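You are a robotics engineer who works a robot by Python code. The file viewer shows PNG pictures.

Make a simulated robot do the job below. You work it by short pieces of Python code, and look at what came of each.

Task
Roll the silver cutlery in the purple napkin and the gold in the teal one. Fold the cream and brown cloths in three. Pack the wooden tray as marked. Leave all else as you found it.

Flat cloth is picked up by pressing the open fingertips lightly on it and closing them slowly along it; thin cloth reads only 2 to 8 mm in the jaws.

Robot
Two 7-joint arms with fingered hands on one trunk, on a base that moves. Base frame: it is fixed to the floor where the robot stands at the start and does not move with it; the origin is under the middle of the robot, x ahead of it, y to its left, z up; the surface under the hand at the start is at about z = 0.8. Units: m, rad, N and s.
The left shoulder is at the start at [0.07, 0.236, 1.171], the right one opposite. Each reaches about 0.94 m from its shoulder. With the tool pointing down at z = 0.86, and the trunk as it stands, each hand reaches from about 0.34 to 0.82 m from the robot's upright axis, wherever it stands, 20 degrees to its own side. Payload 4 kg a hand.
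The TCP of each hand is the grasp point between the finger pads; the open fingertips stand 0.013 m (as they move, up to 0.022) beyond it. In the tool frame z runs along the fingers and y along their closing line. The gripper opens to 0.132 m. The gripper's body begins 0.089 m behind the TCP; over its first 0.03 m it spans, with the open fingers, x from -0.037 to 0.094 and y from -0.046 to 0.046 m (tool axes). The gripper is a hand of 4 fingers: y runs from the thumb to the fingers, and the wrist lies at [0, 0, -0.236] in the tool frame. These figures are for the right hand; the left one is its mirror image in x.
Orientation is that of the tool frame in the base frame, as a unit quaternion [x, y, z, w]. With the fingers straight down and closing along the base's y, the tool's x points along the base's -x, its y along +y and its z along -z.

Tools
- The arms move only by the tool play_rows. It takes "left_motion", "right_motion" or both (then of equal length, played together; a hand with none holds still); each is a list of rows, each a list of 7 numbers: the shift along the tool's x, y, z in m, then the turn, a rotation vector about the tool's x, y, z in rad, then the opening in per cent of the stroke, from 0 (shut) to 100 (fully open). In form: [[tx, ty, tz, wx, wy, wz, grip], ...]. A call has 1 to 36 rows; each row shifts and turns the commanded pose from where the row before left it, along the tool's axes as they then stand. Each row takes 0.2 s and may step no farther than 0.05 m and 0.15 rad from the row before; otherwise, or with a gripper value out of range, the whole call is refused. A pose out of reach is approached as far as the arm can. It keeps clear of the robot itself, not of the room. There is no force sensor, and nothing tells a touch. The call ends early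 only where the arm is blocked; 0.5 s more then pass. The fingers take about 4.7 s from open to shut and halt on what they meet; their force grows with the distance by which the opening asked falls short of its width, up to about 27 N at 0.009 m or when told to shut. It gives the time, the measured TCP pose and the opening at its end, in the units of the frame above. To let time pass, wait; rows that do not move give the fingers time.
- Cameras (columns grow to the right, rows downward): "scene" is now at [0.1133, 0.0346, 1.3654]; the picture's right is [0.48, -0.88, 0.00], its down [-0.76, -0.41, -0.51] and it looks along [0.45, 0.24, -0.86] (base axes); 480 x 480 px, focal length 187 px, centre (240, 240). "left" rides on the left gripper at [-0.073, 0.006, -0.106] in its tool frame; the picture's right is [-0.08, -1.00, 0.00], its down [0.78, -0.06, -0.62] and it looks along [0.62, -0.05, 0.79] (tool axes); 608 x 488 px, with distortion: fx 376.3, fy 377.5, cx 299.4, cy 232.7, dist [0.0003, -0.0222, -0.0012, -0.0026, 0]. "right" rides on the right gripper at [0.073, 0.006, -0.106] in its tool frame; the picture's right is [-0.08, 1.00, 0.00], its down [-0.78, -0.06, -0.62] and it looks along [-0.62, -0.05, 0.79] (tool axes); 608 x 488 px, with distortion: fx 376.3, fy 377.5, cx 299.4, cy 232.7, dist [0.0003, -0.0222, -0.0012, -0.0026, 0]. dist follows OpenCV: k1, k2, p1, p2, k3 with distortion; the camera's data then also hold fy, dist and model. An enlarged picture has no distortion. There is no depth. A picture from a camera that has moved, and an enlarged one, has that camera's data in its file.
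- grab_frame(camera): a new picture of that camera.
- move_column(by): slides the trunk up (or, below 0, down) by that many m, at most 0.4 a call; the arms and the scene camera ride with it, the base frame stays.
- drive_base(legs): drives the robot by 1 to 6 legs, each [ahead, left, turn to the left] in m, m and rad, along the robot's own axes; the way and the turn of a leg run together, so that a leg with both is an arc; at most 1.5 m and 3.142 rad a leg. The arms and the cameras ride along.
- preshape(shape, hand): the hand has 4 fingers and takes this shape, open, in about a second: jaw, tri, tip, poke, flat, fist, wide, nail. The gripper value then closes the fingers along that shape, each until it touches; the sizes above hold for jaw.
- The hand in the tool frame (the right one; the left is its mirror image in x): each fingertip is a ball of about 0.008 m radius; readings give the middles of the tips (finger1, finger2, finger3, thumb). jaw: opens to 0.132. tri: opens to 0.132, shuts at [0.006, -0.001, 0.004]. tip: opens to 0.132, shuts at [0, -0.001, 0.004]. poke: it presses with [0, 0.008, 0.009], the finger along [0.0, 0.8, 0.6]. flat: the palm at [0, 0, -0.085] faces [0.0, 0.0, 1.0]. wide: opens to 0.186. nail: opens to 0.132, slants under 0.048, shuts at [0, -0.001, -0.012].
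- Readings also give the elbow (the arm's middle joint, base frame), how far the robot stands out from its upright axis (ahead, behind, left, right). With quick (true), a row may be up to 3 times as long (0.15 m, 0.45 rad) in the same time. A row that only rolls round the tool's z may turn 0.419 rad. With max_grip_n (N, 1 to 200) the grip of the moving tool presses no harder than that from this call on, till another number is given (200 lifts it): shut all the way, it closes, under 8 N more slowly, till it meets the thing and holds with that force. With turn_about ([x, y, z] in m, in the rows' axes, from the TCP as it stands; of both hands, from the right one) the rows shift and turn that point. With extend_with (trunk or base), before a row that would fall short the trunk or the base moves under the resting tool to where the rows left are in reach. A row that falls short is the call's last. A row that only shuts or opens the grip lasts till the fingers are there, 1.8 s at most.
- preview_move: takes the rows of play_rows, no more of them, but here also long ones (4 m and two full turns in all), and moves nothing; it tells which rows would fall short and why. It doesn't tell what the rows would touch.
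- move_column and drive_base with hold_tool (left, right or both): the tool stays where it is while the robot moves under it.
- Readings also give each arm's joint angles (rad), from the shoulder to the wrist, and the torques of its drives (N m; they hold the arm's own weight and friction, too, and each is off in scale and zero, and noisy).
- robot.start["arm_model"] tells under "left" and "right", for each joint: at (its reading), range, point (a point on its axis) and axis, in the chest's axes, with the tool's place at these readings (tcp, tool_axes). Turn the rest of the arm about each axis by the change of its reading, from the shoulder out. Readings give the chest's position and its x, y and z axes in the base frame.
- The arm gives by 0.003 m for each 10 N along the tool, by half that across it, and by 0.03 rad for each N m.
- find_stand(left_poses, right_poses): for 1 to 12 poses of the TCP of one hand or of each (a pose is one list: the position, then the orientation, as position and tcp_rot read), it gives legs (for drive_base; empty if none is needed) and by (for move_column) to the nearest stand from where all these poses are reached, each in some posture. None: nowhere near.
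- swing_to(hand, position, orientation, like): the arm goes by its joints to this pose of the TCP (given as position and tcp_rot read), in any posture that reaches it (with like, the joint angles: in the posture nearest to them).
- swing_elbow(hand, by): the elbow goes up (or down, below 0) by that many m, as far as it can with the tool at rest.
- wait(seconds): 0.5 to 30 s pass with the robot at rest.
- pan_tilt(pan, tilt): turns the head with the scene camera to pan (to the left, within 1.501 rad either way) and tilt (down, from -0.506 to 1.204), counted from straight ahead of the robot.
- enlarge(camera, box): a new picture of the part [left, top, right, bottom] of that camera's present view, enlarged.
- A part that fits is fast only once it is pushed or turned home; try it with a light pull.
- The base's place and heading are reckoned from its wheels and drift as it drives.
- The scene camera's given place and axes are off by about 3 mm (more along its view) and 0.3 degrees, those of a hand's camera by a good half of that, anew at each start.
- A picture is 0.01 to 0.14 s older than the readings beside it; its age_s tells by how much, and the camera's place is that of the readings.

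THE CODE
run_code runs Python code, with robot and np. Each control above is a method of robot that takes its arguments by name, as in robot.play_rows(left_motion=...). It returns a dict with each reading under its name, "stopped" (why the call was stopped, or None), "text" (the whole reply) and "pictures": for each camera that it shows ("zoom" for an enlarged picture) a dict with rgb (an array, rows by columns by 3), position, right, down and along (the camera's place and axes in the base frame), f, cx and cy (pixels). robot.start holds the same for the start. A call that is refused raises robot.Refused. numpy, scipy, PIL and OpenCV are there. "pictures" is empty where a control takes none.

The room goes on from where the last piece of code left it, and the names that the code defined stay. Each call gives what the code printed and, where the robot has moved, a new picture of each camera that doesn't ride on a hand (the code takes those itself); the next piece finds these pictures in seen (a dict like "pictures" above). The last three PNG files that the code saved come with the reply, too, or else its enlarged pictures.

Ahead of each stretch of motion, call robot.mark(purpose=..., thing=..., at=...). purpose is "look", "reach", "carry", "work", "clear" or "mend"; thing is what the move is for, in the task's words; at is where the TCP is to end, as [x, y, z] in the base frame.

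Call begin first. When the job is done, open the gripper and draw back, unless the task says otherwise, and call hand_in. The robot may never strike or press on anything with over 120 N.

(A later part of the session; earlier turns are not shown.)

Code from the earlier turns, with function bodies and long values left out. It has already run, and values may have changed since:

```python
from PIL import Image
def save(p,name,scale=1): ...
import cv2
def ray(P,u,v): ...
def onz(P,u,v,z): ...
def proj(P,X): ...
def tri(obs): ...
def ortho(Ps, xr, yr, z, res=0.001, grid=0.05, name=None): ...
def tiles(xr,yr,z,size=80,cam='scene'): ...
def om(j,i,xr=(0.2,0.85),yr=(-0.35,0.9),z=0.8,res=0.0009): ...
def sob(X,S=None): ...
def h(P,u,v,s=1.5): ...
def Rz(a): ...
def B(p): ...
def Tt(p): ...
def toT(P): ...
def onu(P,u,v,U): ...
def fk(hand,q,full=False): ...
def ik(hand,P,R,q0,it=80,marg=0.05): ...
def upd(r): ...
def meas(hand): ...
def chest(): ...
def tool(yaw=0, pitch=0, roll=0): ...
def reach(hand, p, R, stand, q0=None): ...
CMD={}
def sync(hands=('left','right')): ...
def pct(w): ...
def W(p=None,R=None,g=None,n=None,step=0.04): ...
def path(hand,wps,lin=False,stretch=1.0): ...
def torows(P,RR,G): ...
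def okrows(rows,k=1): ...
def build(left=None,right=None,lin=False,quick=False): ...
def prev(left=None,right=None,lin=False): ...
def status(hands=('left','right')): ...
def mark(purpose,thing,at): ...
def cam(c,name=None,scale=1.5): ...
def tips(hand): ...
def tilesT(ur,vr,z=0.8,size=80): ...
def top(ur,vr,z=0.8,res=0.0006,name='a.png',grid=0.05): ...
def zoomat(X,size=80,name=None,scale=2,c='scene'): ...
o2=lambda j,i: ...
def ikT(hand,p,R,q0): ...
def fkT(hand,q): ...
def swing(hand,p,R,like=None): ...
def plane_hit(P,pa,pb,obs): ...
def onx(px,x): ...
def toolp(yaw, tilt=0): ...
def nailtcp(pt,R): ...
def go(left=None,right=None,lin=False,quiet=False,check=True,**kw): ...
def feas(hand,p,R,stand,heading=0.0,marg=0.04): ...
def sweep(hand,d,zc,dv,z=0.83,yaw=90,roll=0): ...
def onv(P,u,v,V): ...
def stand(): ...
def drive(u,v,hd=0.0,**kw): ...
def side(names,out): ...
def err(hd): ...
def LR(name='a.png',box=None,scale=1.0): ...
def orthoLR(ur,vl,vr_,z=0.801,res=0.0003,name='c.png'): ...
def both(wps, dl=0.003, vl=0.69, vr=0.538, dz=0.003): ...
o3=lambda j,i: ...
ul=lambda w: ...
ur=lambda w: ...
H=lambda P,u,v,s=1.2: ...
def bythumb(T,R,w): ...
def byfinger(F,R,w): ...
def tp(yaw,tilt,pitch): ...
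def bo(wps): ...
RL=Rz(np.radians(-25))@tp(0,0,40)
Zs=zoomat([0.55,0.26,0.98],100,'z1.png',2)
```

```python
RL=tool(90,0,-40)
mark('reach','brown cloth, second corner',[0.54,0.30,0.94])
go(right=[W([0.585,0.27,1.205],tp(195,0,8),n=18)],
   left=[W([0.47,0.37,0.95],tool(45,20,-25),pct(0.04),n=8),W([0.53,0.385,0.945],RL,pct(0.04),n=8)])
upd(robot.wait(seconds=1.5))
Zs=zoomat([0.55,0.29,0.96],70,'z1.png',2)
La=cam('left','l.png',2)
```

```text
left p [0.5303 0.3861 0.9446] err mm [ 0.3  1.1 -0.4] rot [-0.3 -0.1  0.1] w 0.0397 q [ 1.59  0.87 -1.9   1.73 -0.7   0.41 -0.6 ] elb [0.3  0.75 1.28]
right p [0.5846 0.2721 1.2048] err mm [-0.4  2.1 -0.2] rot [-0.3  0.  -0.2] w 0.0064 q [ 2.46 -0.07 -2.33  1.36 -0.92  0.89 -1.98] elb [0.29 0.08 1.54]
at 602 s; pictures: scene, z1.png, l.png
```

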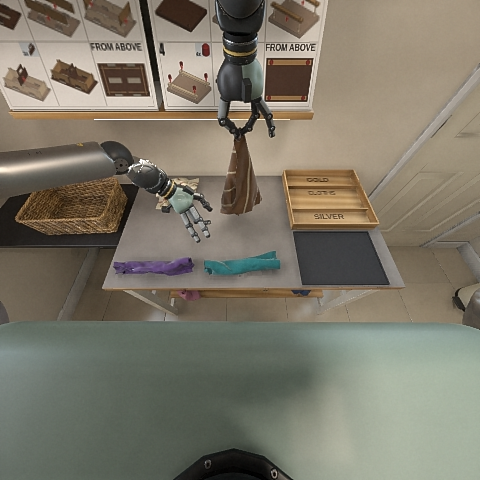

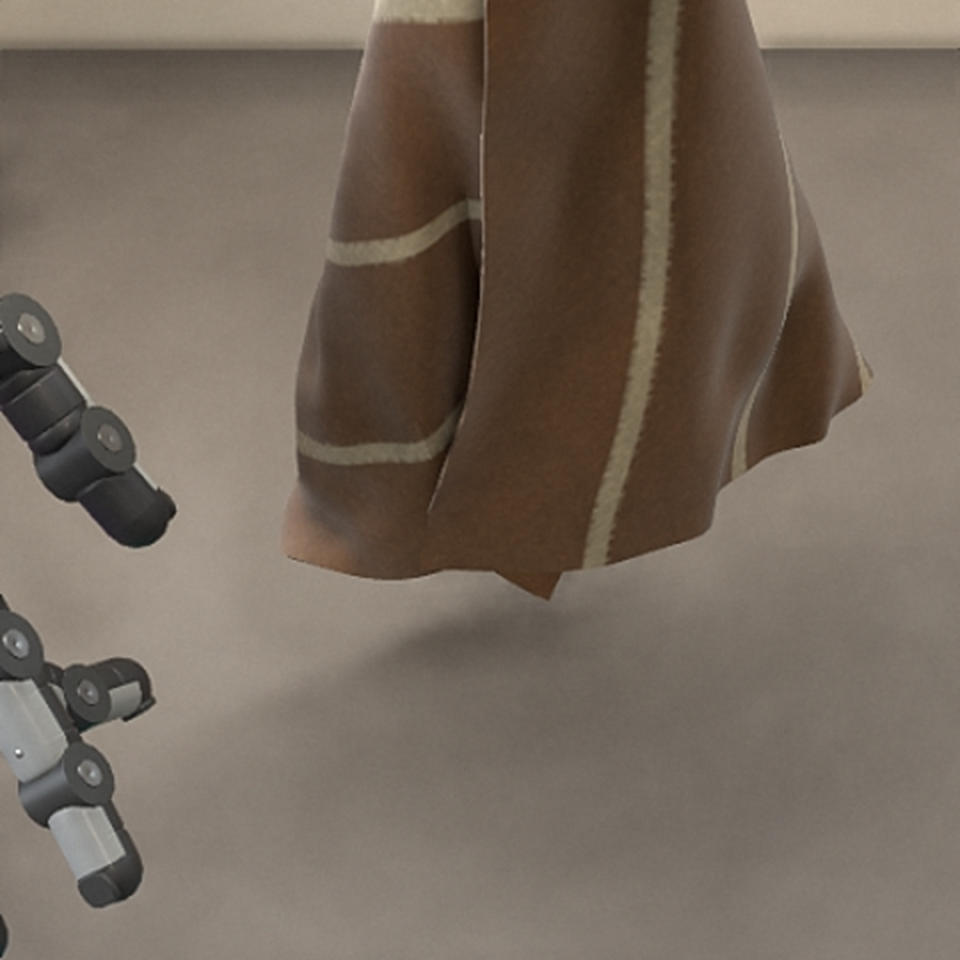

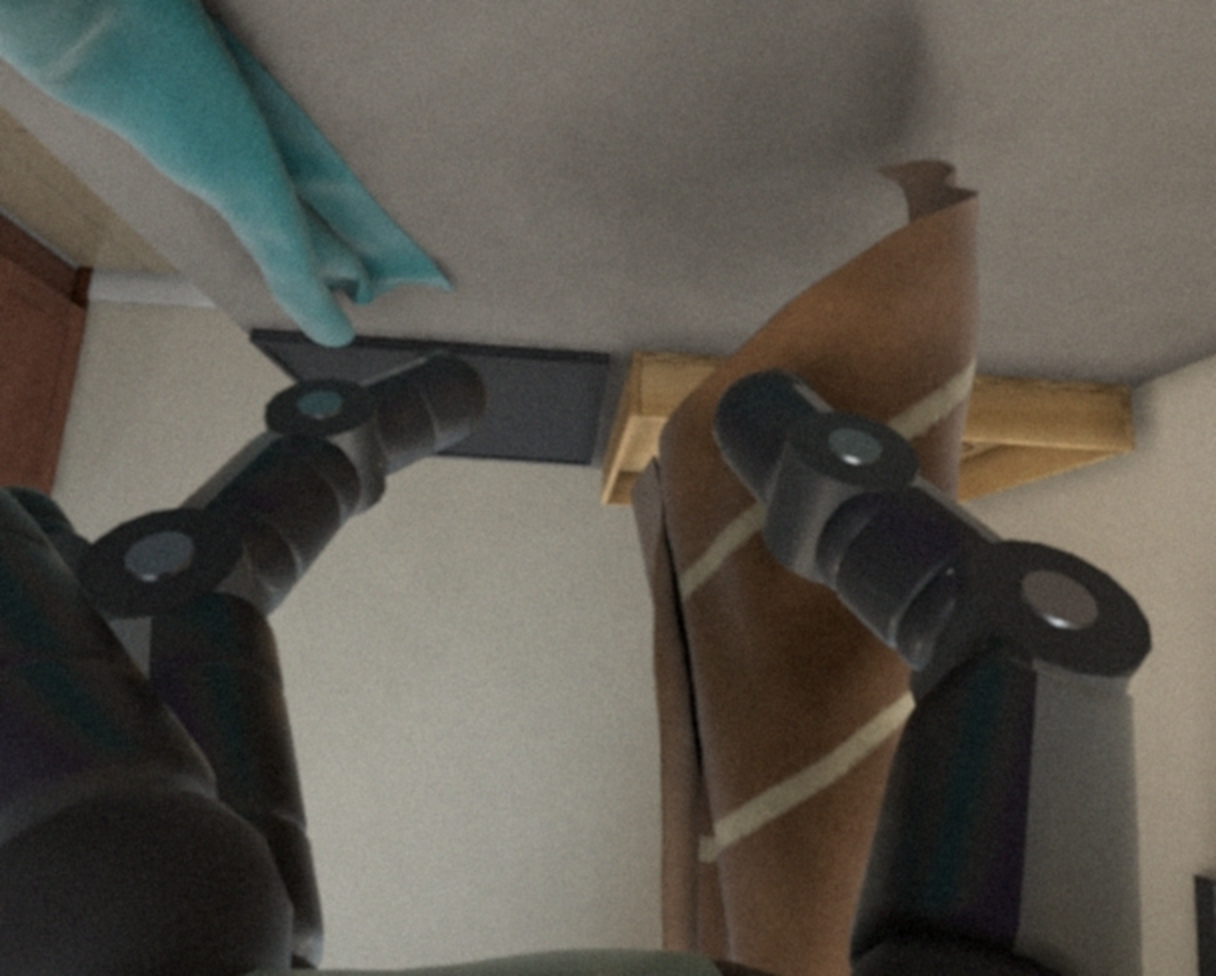

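```python
RL=Rz(np.radians(-25))@tp(0,0,40)
go(right=[W([0.60,0.265,1.17],tp(190,0,8),n=3),W([0.575,0.26,1.135],tp(182,0,10),n=4),W([0.525,0.26,1.13],tp(180,0,10),n=5)],
   left=[W([0.47,0.39,0.93],tool(45,20,-25),pct(0.04),n=6),W([0.45,0.345,0.905],RL,pct(0.04),n=7)])
upd(robot.wait(seconds=1.0))
Zs=zoomat([0.52,0.27,0.92],80,'z1.png',2)
La=cam('left','l.png',2)
```

```text
left p [0.4504 0.346  0.9041] err mm [ 0.4  1.  -0.9] rot [-0.  -0.2 -0.1] w 0.0397 q [ 1.64  0.63 -2.2   2.32 -0.62 -0.95 -2.28] elb [0.35 0.69 1.29]
right p [0.5248 0.2616 1.1301] err mm [-0.2  1.6  0.1] rot [-0.3  0.   0.3] w 0.0064 q [ 2.35  0.12 -2.12  1.72 -1.02  0.52 -1.57] elb [0.31 0.02 1.52]
at 608 s; pictures: scene, z1.png, l.png
```

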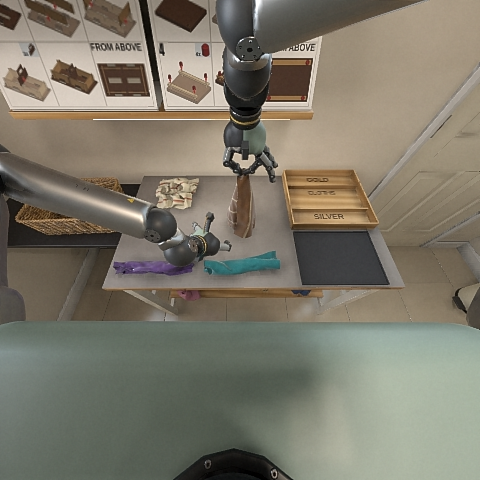

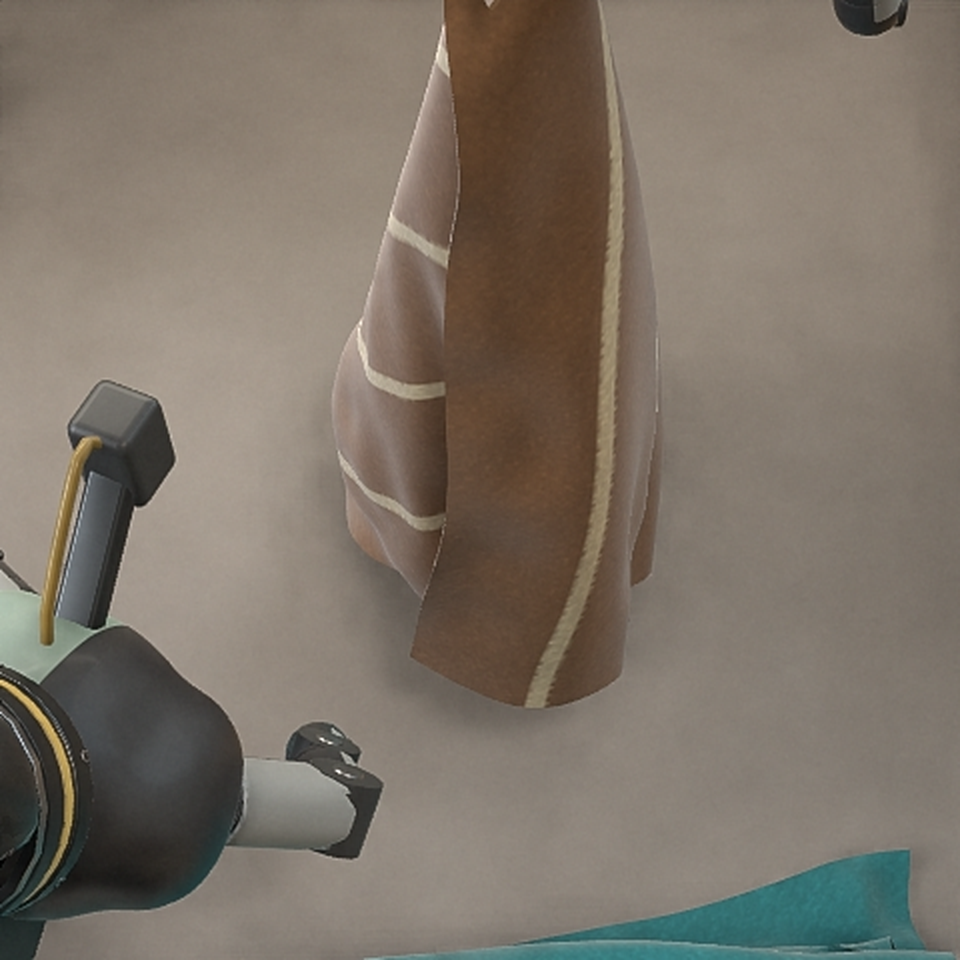

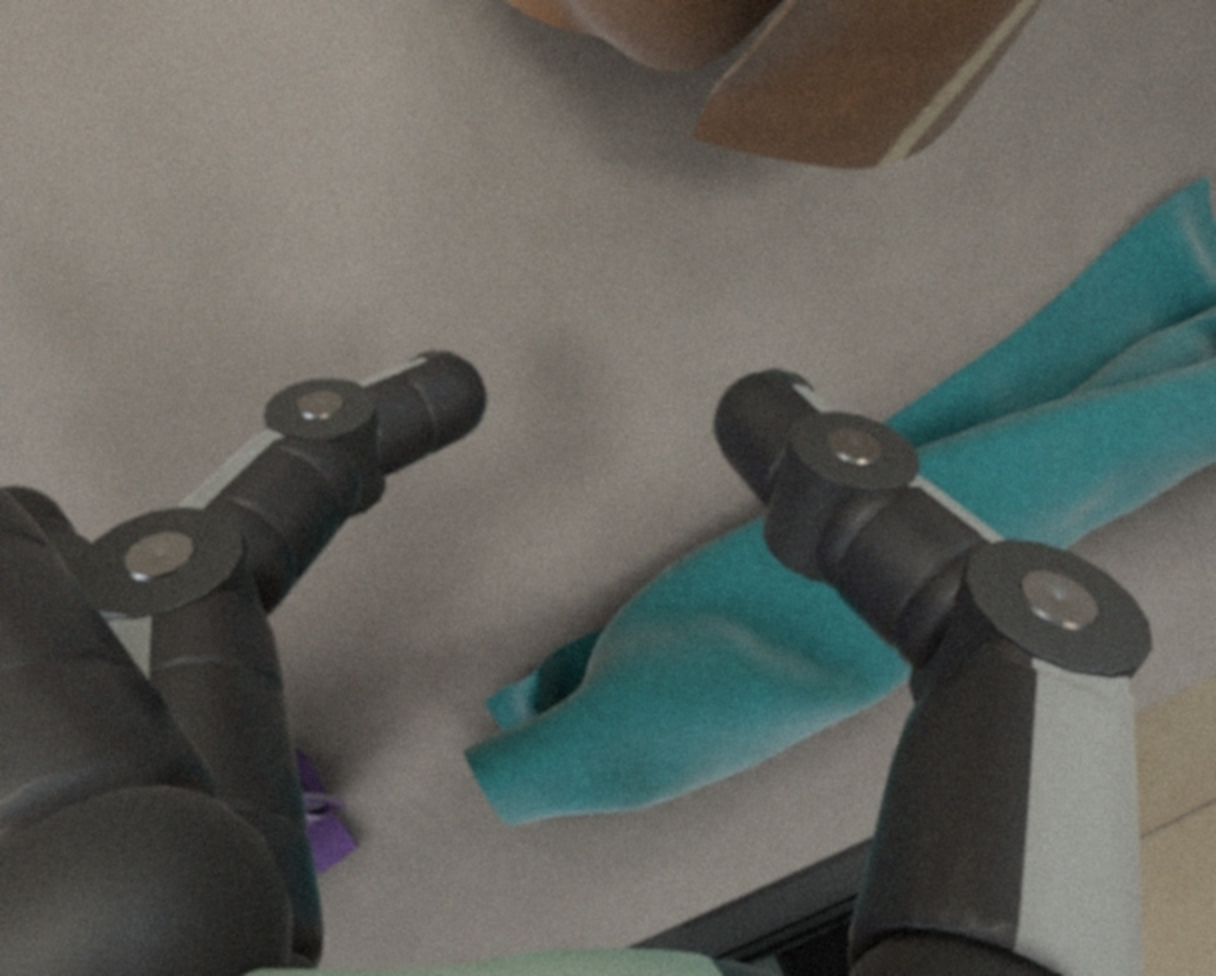

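```python
print('corner',tri([h(Zs,411,656,2),h(La,695,134,2)]))
print('stripe',tri([h(Zs,537,708,2),h(La,886,165,2)]))
print('kink',tri([h(Zs,428,592,2),h(La,712,92,2)]))
for z in (0.82,0.84,0.86,0.88): print(z,onz(La,670/2,70/2,z).round(3),onz(Zs,415/2,590/2,z).round(3))
```

```text
corner (array([0.50929887, 0.29435534, 0.84683765]), [0.004940685033394642, 0.004940685033394497])
stripe (array([0.48466989, 0.2533121 , 0.85221642]), [0.0038395948392672776, 0.003839594839267307])
kink (array([0.51393932, 0.29104661, 0.86881163]), [0.000989846370267115, 0.0009898463702671147])
0.82 [0.544 0.282 0.82 ] [0.548 0.296 0.82 ]
0.84 [0.535 0.289 0.84 ] [0.535 0.296 0.84 ]
0.86 [0.525 0.296 0.86 ] [0.522 0.295 0.86 ]
0.88 [0.515 0.303 0.88 ] [0.508 0.294 0.88 ]
at 608 s; pictures: none, as the robot has not moved
```

```python
def toL(P):
    Q=dict(P); Q['position']=np.array(P['position'])+[0.005,-0.007,0.002]; return Q
print('corner',tri([h(toL(Zs),411,656,2),h(La,695,134,2)]))
RL=tool(72,15,-38); print(RL.round(2))
go(right=[W([0.515,0.26,1.155],tp(186,0,10),n=5)],left=[W([0.505,0.345,0.89],RL,pct(0.032),n=10)])
upd(robot.wait(seconds=1.0))
Zs=zoomat([0.51,0.29,0.89],60,'z1.png',2)
La=cam('left','l.png',2)
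print(tips('left').round(3))
```

```text
corner (array([0.51561113, 0.28948497, 0.84014984]), [0.0009443729354635533, 0.0009443729354634397])
[[-0.3  -0.92  0.26]
 [-0.8   0.09 -0.59]
 [ 0.52 -0.38 -0.76]]
left p [0.5053 0.3466 0.8895] err mm [ 0.3  1.6 -0.5] rot [-0.4  0.5  0. ] w 0.0325 q [ 1.38  0.9  -1.84  1.96 -0.51 -0.11 -0.9 ] elb [0.29 0.76 1.23]
right p [0.5142 0.2627 1.1556] err mm [-0.8  2.7  0.6] rot [-0.1 -0.2  0. ] w 0.0062 q [ 2.41  0.13 -2.1   1.74 -1.03  0.57 -1.66] elb [0.3  0.02 1.53]
[[0.416 0.382 0.847]
 [0.485 0.345 0.877]
 [0.4   0.345 0.872]
 [0.53  0.341 0.896]]
at 613 s; pictures: scene, z1.png, l.png
```

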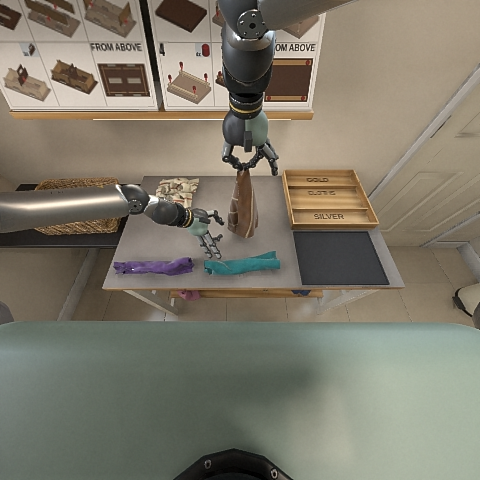

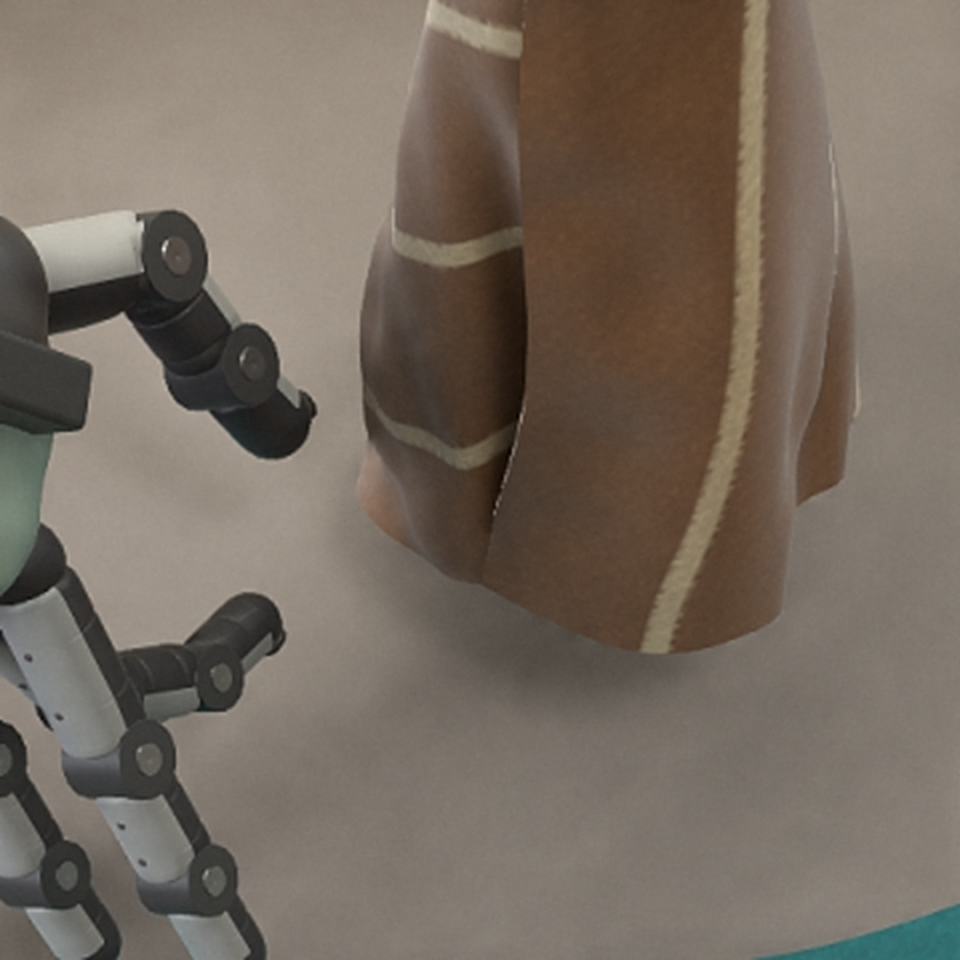

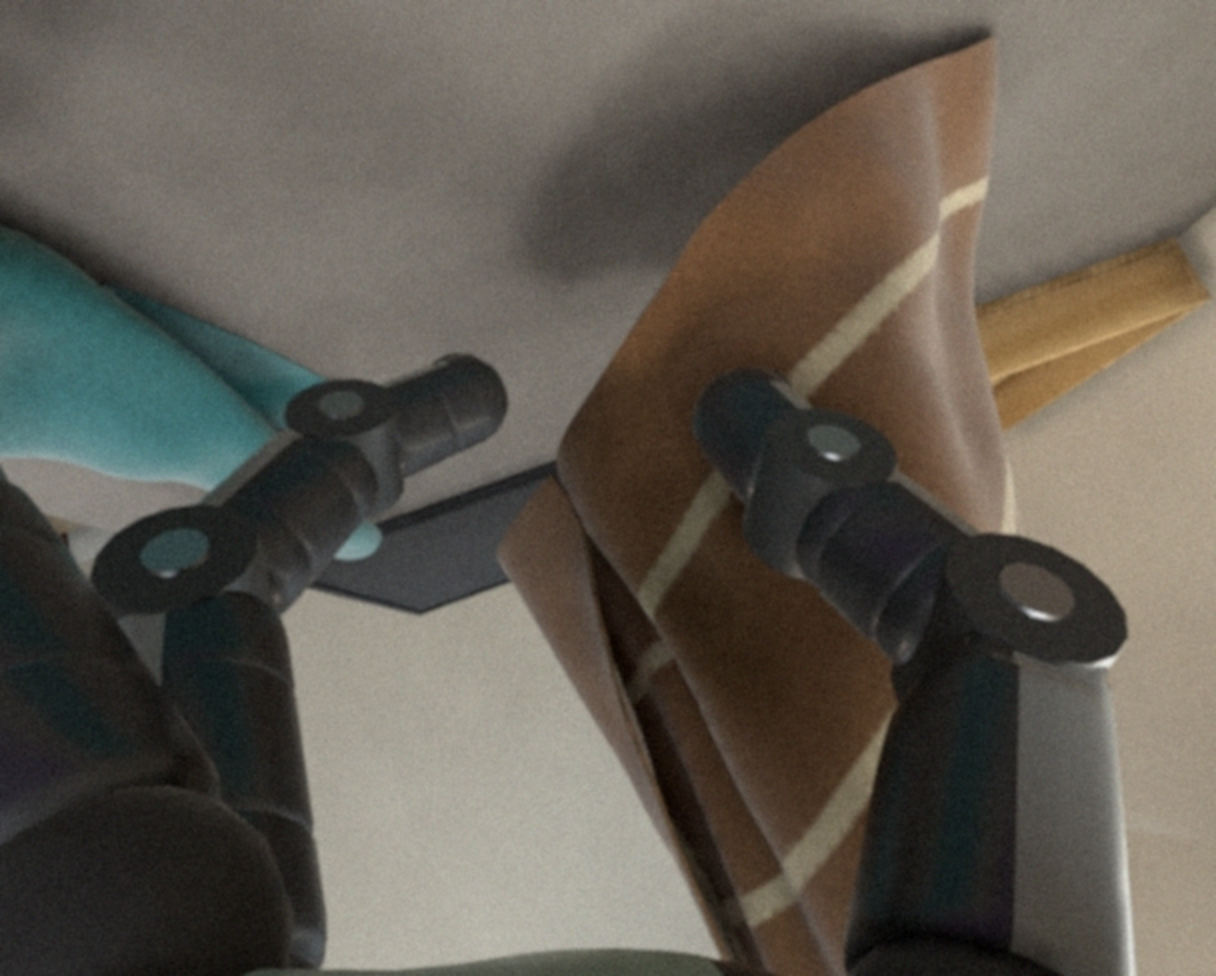

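```python
RL=tool(80,-5,-38)
go(right=[W([0.505,0.275,1.133],tp(186,0,10),n=4),W([0.492,0.285,1.133],tp(190,0,10),n=3)],left=[W([0.495,0.375,0.885],RL,pct(0.032),n=5)])
upd(robot.wait(seconds=1.0))
Zs=zoomat([0.49,0.31,0.87],60,'z1.png',2)
La=cam('left','l.png',2)
print(tips('left').round(3))
```

```text
left p [0.4949 0.3767 0.8848] err mm [-0.1  1.7 -0.2] rot [-0.3  0.   0.2] w 0.0324 q [ 1.45  0.82 -1.86  1.69 -0.74  0.37 -0.84] elb [0.31 0.74 1.25]
right p [0.491  0.2868 1.1332] err mm [-1.   1.8  0.2] rot [-0.1  0.  -0. ] w 0.0064 q [ 2.38  0.09 -2.07  1.8  -1.01  0.52 -1.62] elb [0.3  0.03 1.53]
[[0.398 0.421 0.876]
 [0.471 0.378 0.88 ]
 [0.391 0.386 0.905]
 [0.52  0.369 0.883]]
at 616 s; pictures: scene, z1.png, l.png
```

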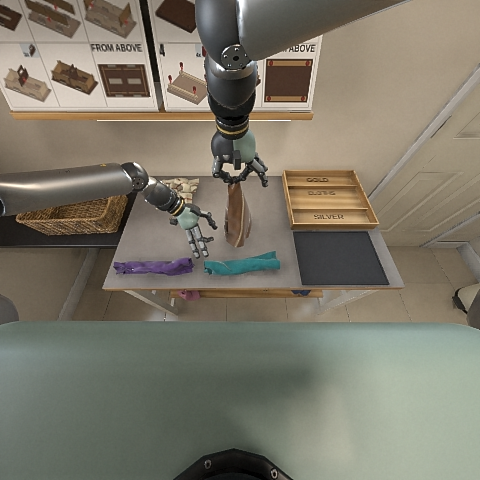

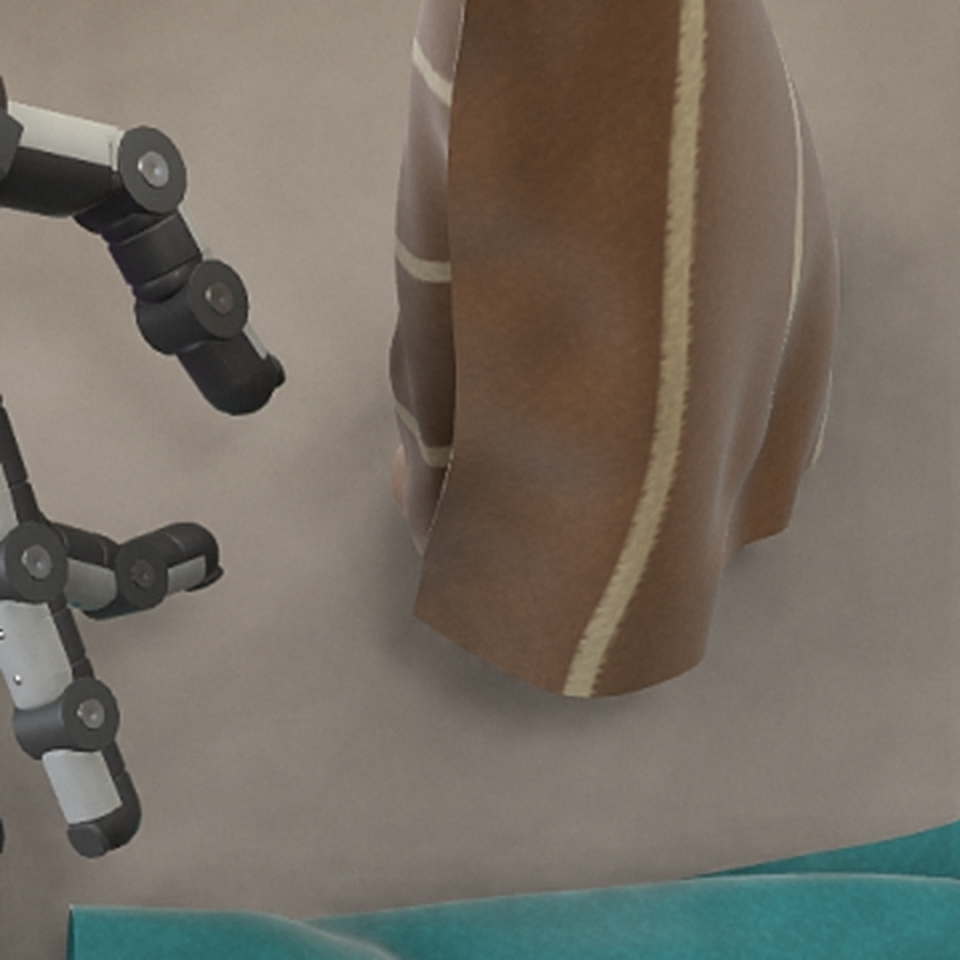

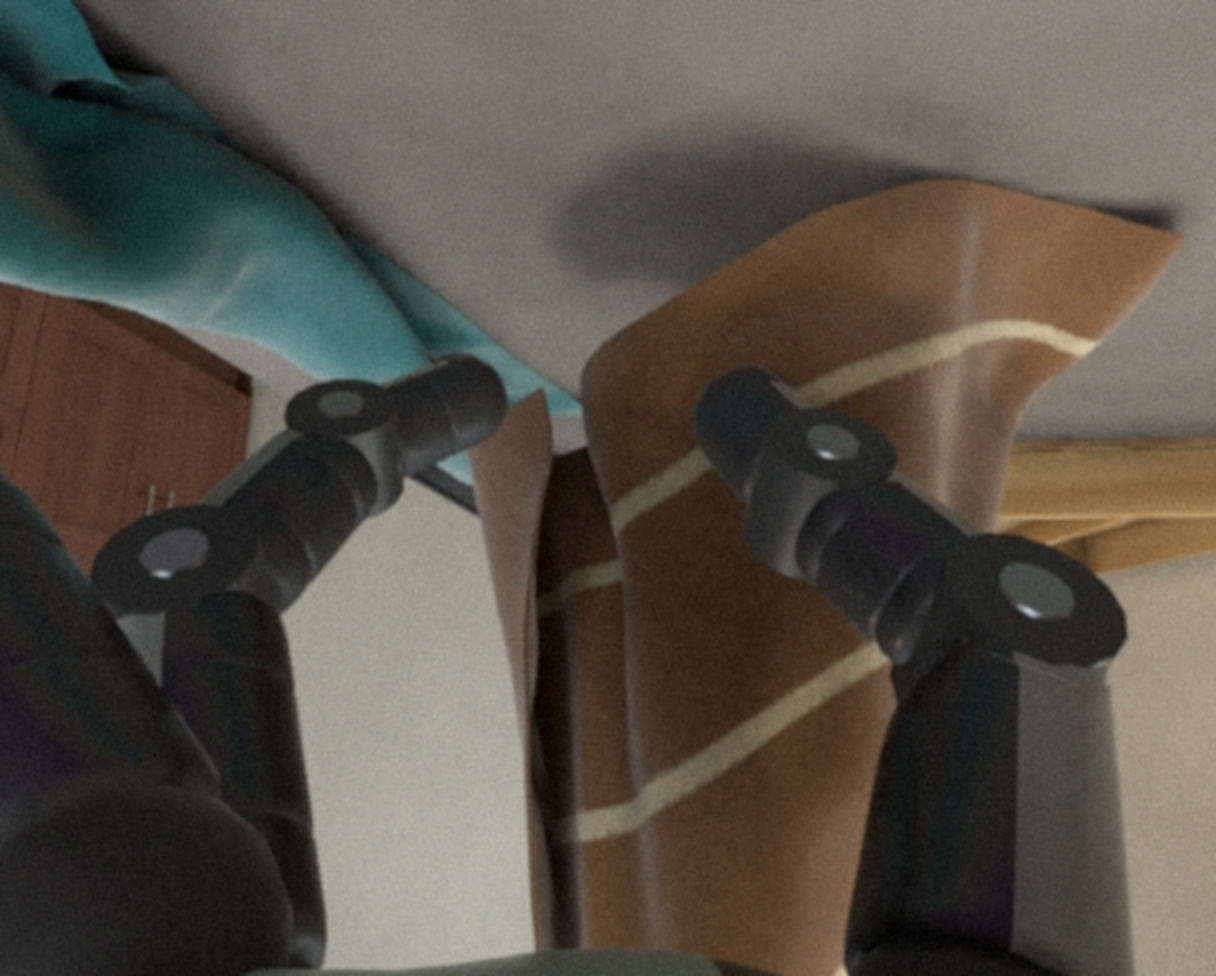

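```python
C,_=tri([h(toL(Zs),415,610,2),h(La,542,388,2)]); print('corner',C,_)
print('stripe',tri([h(toL(Zs),578,696,2),h(La,470,450,2)]))
print('edge',tri([h(toL(Zs),428,545,2),h(La,551,455,2)]))
print('bulge',tri([h(toL(Zs),430,458,2),h(La,613,518,2)]))
print(La['position'])
```

```text
corner [0.47201198 0.32066984 0.85891121] [0.0017666527955520724, 0.0017666527955519339]
stripe (array([0.44329876, 0.28162083, 0.86522031]), [0.00011090691821499472, 0.000110906918214936])
edge (array([0.47641431, 0.31742489, 0.87710476]), [0.0008360376305734594, 0.000836037630573308])
bulge (array([0.49149599, 0.3163144 , 0.89281986]), [0.00015197629511809815, 0.0001519762951181758])
[0.51099337 0.49901234 0.9232    ]
at 616 s; pictures: none, as the robot has not moved
```

```python
w=0.026
Ts=[[0.493,0.337,0.877],[0.485,0.318,0.874],[0.479,0.304,0.873]]
go(left=[W(bythumb(T,RL,w),RL,pct(w),n=n) for T,n in zip(Ts,(3,2,2))])
Zs=zoomat([0.47,0.31,0.87],50,'z1.png',2)
La=cam('left','l.png',2)
```

```text
left p [0.458  0.3108 0.8749] err mm [0.3 0.8 0.4] rot [-0.3  0.   0.2] w 0.0276 q [ 1.39  0.74 -1.83  1.8  -0.7   0.2  -0.73] elb [0.33 0.72 1.23]
at 620 s; pictures: scene, z1.png, l.png
```

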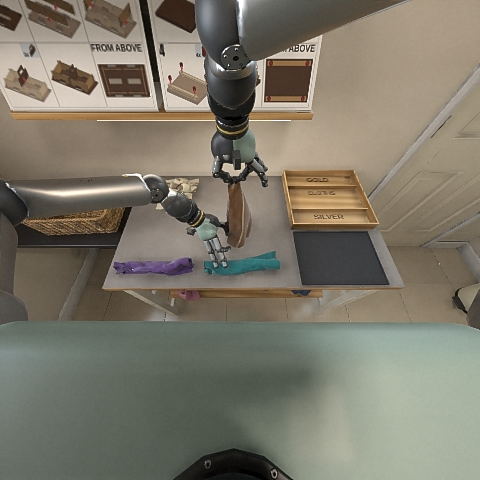

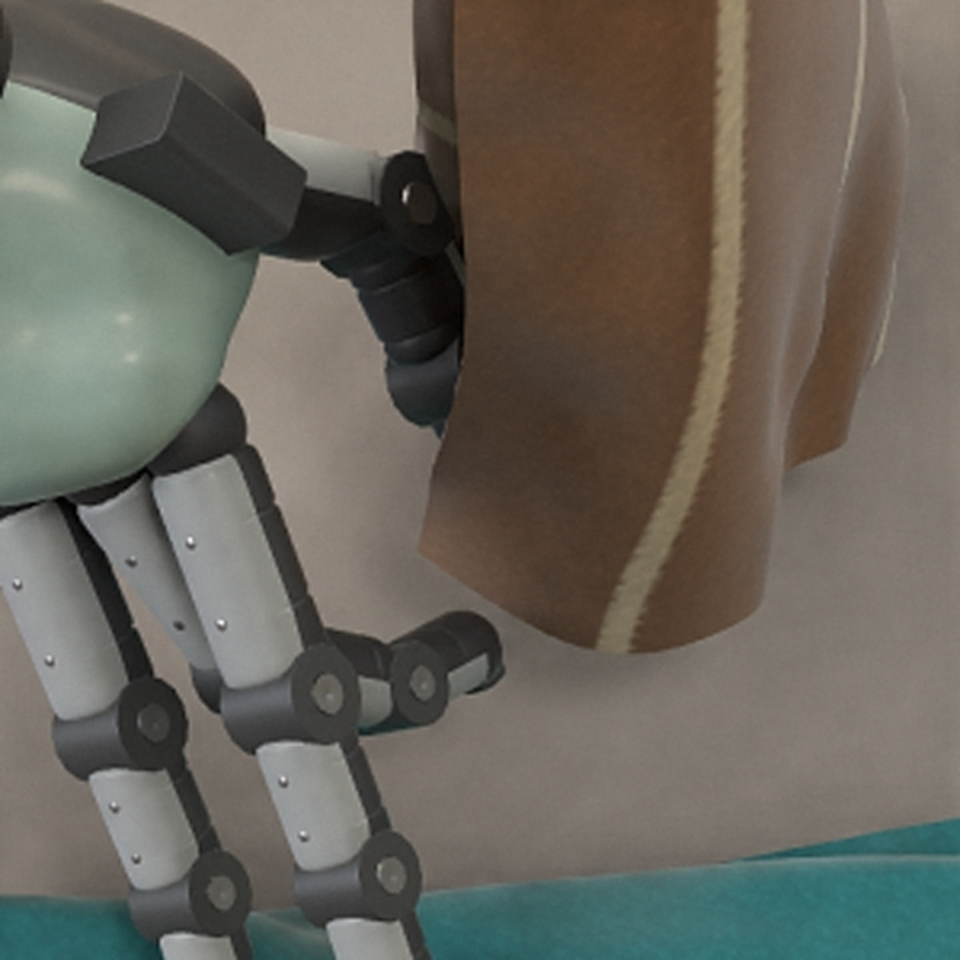

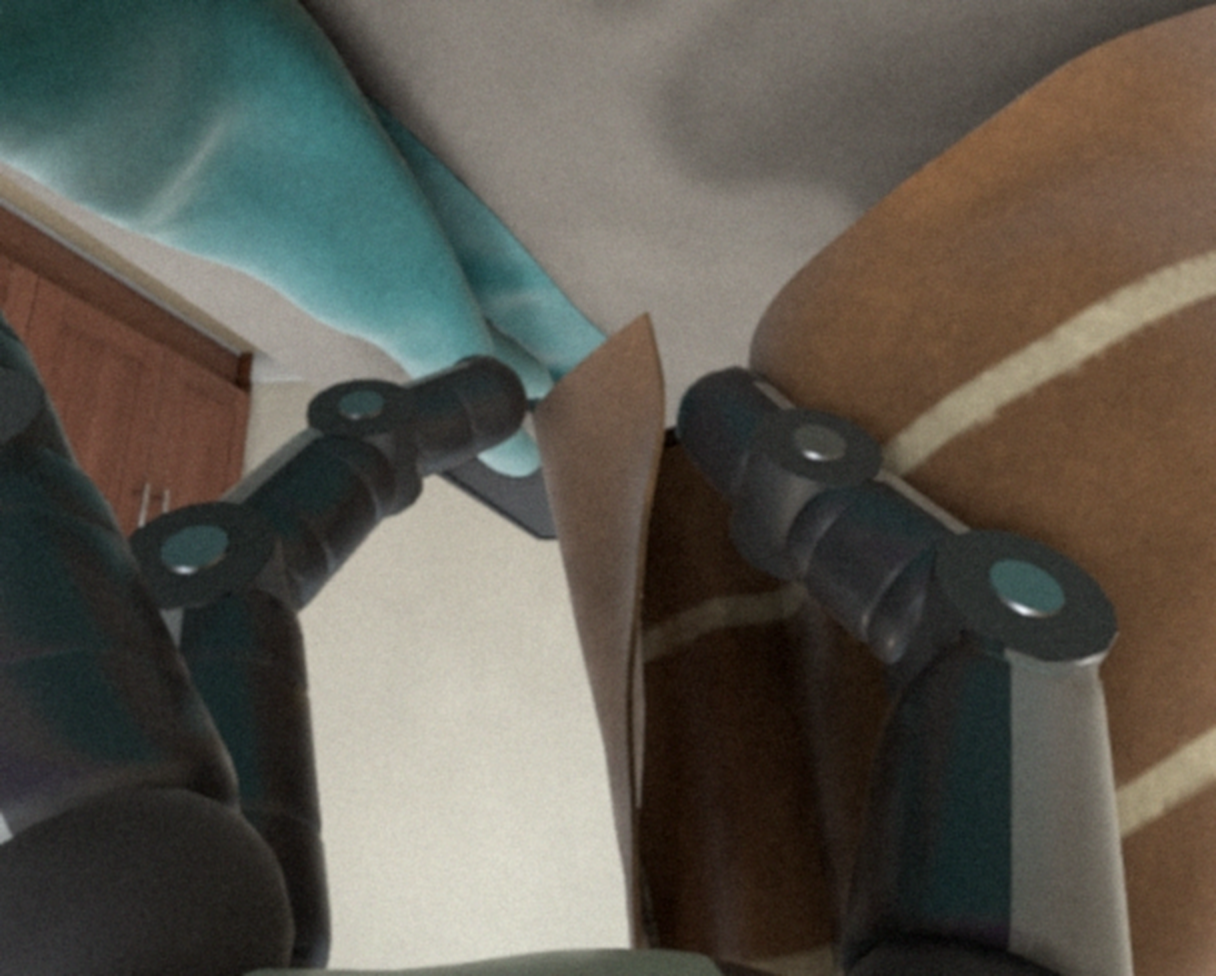

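```python
p=CMD['left'][0]
go(left=[W(p+RL@[0,-0.003,0]+[0,-0.002,0.001],RL,0,n=6),W(n=2)])
cam('left','l.png',1.5)
mark('work','brown cloth, spread it between the hands',[0.52,0.14,1.13])
go(left=[W([0.47,0.345,0.91],tool(84,-2,-34),n=3),W([0.49,0.41,1.00],tool(88,4,-20),n=4),W([0.52,0.405,1.125],tool(90,10,-5),n=5)],
   right=[W([0.497,0.265,1.14],tp(175,0,10),n=3),W([0.51,0.20,1.14],tp(135,0,10),n=4),W([0.52,0.15,1.125],tool(95,10,5),n=5)])
Zs=zoomat([0.52,0.28,0.98],130,'z1.png',2)
LR('a.png')
```

```text
left p [0.46   0.3086 0.8752] err mm [-0.6  1.2 -0.4] rot [-0.3  0.1  0.4] w 0.008 q [ 1.39  0.73 -1.82  1.79 -0.7   0.21 -0.73] elb [0.33 0.72 1.23]
left p [0.5199 0.4071 1.1242] err mm [-0.1  2.1 -0.8] rot [-0.3  0.   0.5] w 0.0077 q [ 2.22  0.59 -1.96  1.92 -1.24  0.34 -0.22] elb [0.31 0.68 1.46]
right p [0.5195 0.1513 1.1256] err mm [-0.5  1.3  0.6] rot [-0.1  0.  -0.3] w 0.0064 q [ 2.26  0.53 -2.02  1.91 -1.18  0.38 -0.28] elb [ 0.3  -0.12  1.47]
at 627 s; pictures: scene, l.png, z1.png, a.png
```

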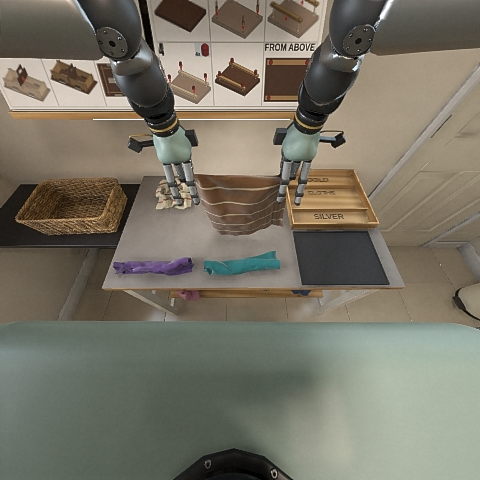

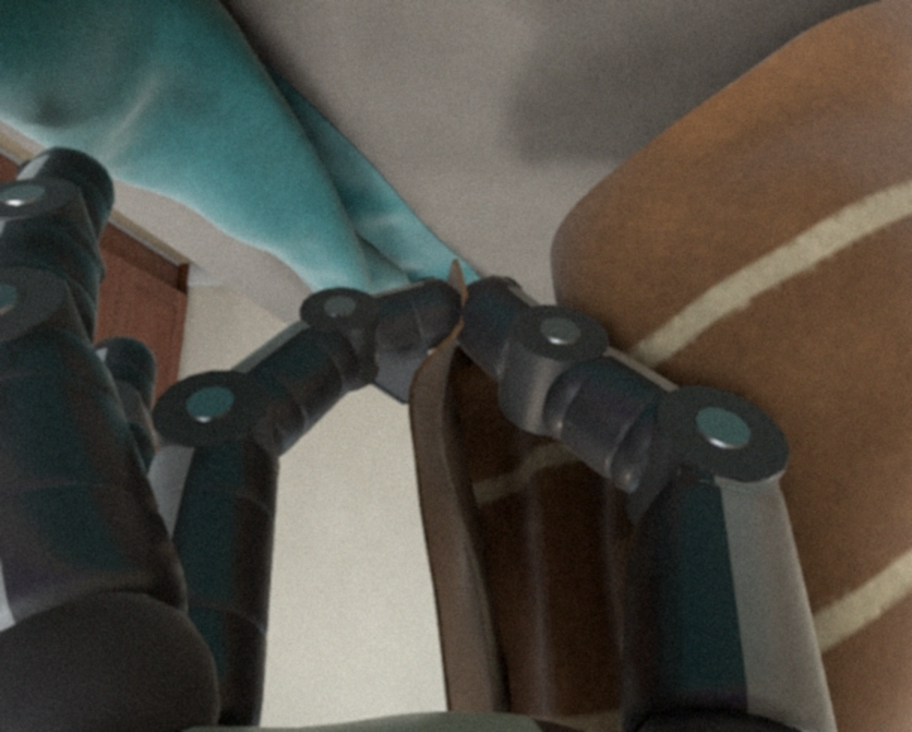

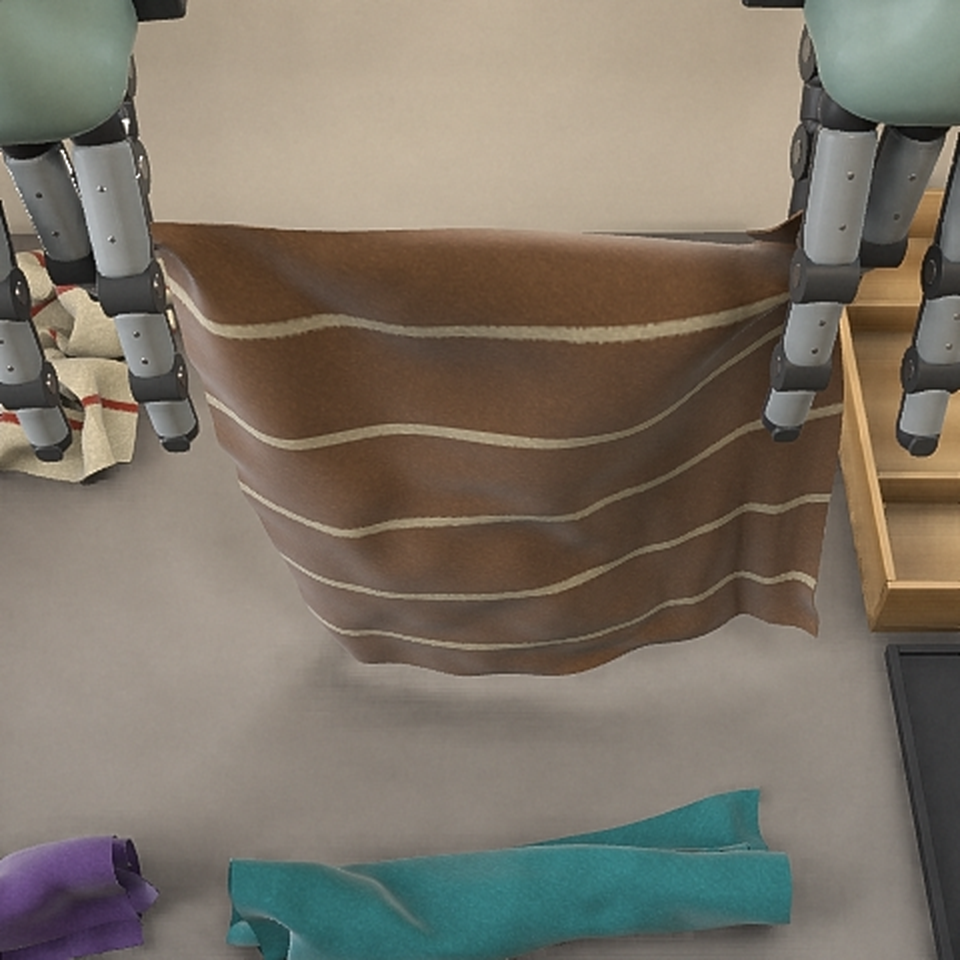

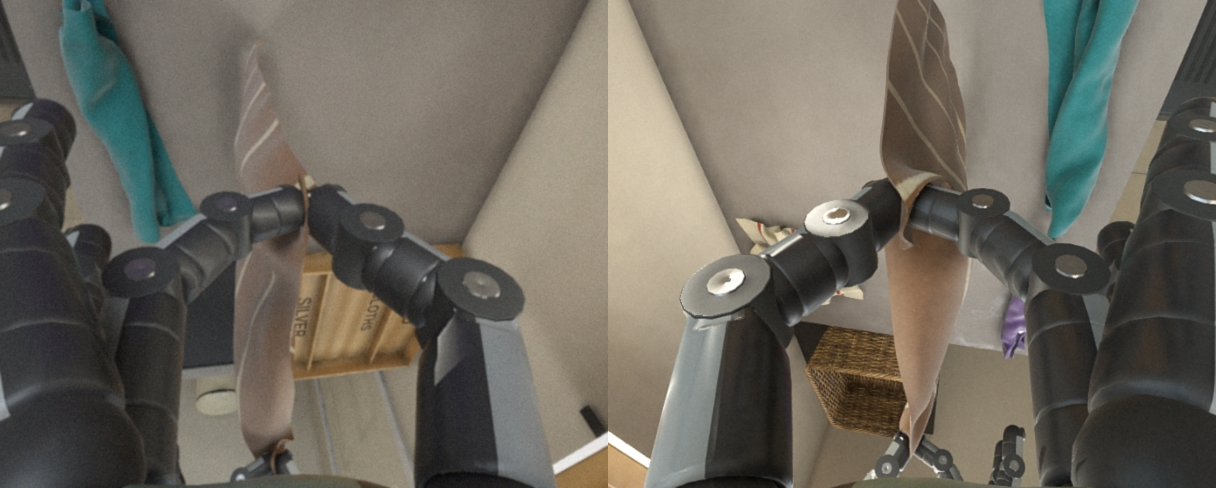

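```python
go(left=[W([0.52,0.412,1.13],tool(90,10,22),n=8)],right=[W([0.52,0.143,1.13],tool(92,10,48),n=8)])
upd(robot.wait(seconds=0.5))
Zs=zoomat([0.52,0.28,0.98],130,'z1.png',2)
LR('a.png')
```

```text
left p [0.5206 0.4137 1.1289] err mm [ 0.6  1.7 -1.1] rot [-0.1 -0.1  0.2] w 0.0077 q [ 2.4   0.1  -2.25  1.8  -1.29  0.48 -0.18] elb [0.31 0.52 1.53]
right p [0.5194 0.143  1.1307] err mm [-0.6 -0.   0.7] rot [0.2 0.2 0.2] w 0.0064 q [ 2.01  1.1  -1.95  2.   -0.65  0.48 -0.37] elb [ 0.22 -0.26  1.35]
at 632 s; pictures: scene, z1.png, a.png
```

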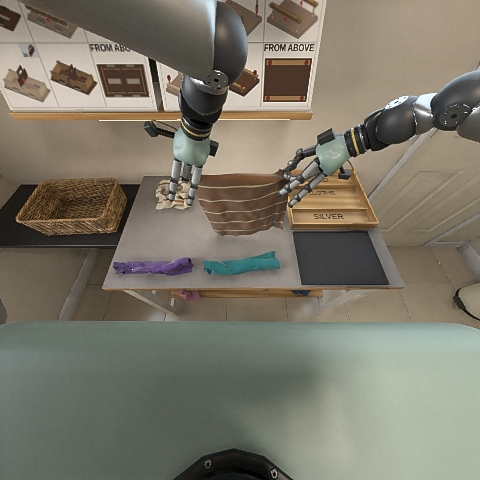

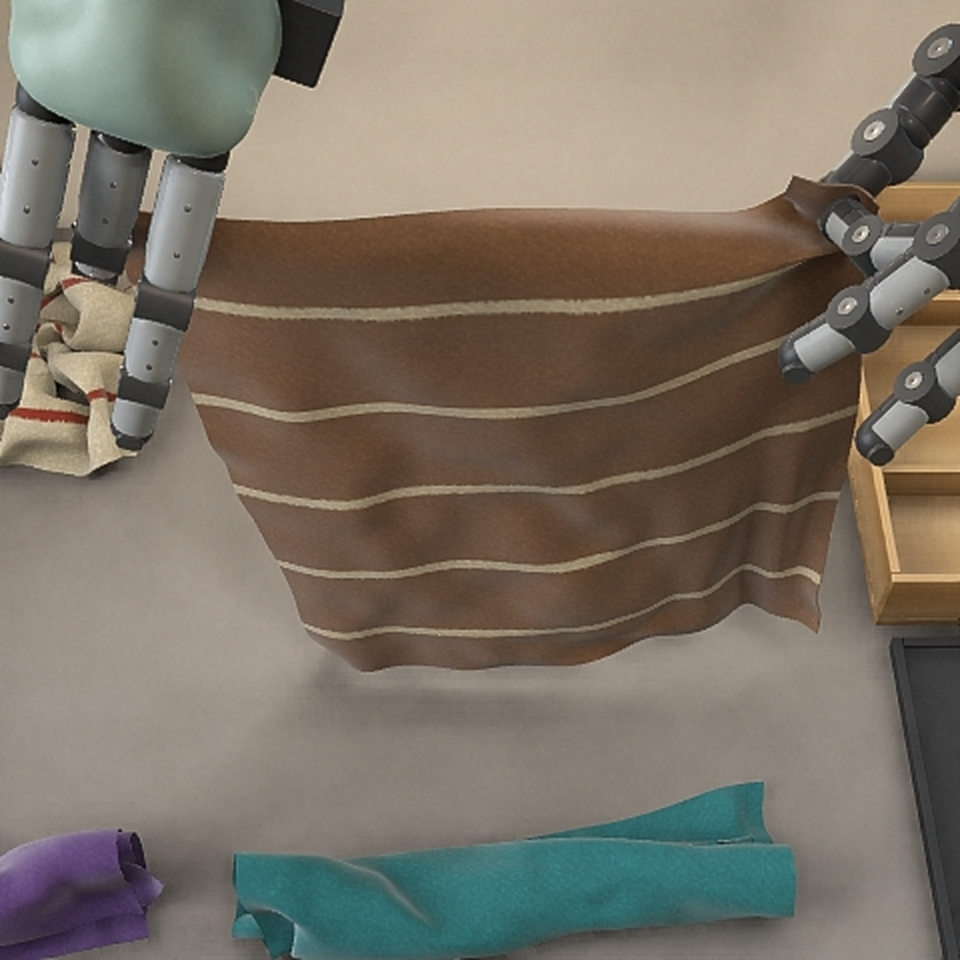

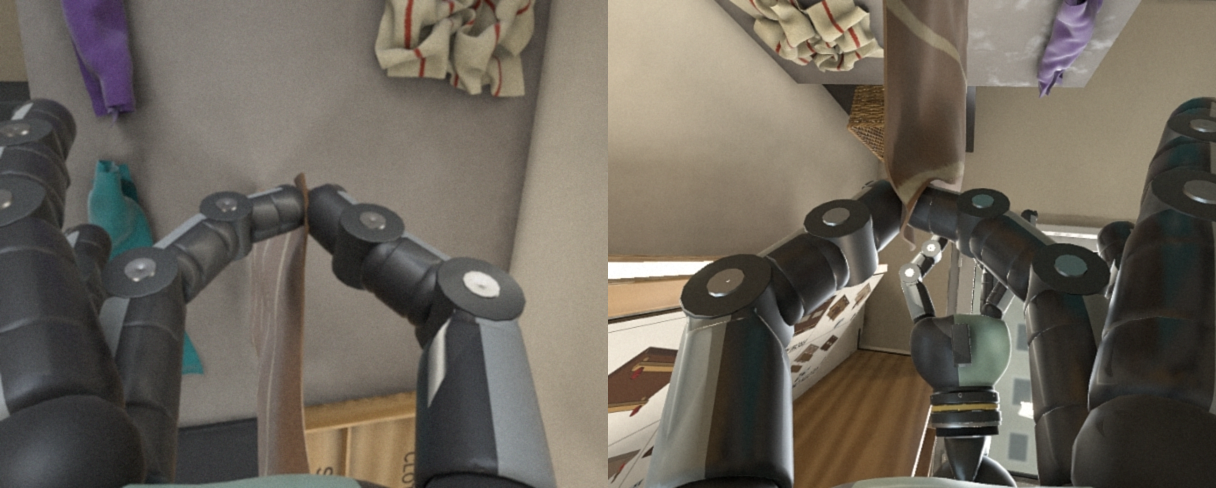

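```python
go(left=[W([0.52,0.412,1.15],tool(90,10,22),n=3)],right=[W([0.52,0.138,1.122],tool(92,10,48),n=3)])
upd(robot.wait(seconds=1.0))
Zs=zoomat([0.52,0.28,0.98],130,'z1.png',2)
def front(P,u,vr,zr,res=0.0005,name='f.png',grid=0.05):
    zs=np.arange(zr[1],zr[0],-res); vs=np.arange(vr[1],vr[0],-res)
    Zg,Vg=np.meshgrid(zs,vs,indexing='ij'); Wd=np.stack([np.full_like(Zg,u),Vg,Zg],-1)
    a,b=proj(P,Wd); o=cv2.remap(np.asarray(P['rgb']).astype(np.uint8),a.astype(np.float32),b.astype(np.float32),cv2.INTER_CUBIC)
    ov=o.copy()
    for z in np.arange(np.ceil(zr[0]/grid)*grid,zr[1],grid):
        i=int((zr[1]-z)/res); cv2.line(ov,(0,i),(o.shape[1],i),(255,255,255),1); cv2.putText(o,'%.2f'%z,(2,i-2),0,0.45,(255,255,0),1); cv2.putText(ov,'%.2f'%z,(2,i-2),0,0.45,(255,255,0),1)
    for v in np.arange(np.ceil(vr[0]/grid)*grid,vr[1],grid):
        j=int((vr[1]-v)/res); cv2.line(ov,(j,0),(j,o.shape[0]),(255,255,255),1); cv2.putText(o,'%.2f'%v,(j+2,12),0,0.45,(255,255,0),1); cv2.putText(ov,'%.2f'%v,(j+2,12),0,0.45,(255,255,0),1)
    Image.fromarray(cv2.addWeighted(ov,0.3,o,0.7,0)).save(name)
front(Zs,0.518,(0.06,0.48),(0.79,1.19))
```

```text
left p [0.5201 0.4131 1.1491] err mm [ 0.1  1.1 -0.9] rot [-0.  -0.1  0.1] w 0.0077 q [ 2.43  0.1  -2.24  1.78 -1.31  0.52 -0.22] elb [0.3  0.52 1.53]
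right p [0.519  0.1387 1.1226] err mm [-1.   0.7  0.6] rot [0.1 0.2 0.2] w 0.0062 q [ 2.    1.11 -1.96  2.   -0.65  0.47 -0.39] elb [ 0.22 -0.26  1.35]
at 634 s; pictures: scene, z1.png, f.png
```

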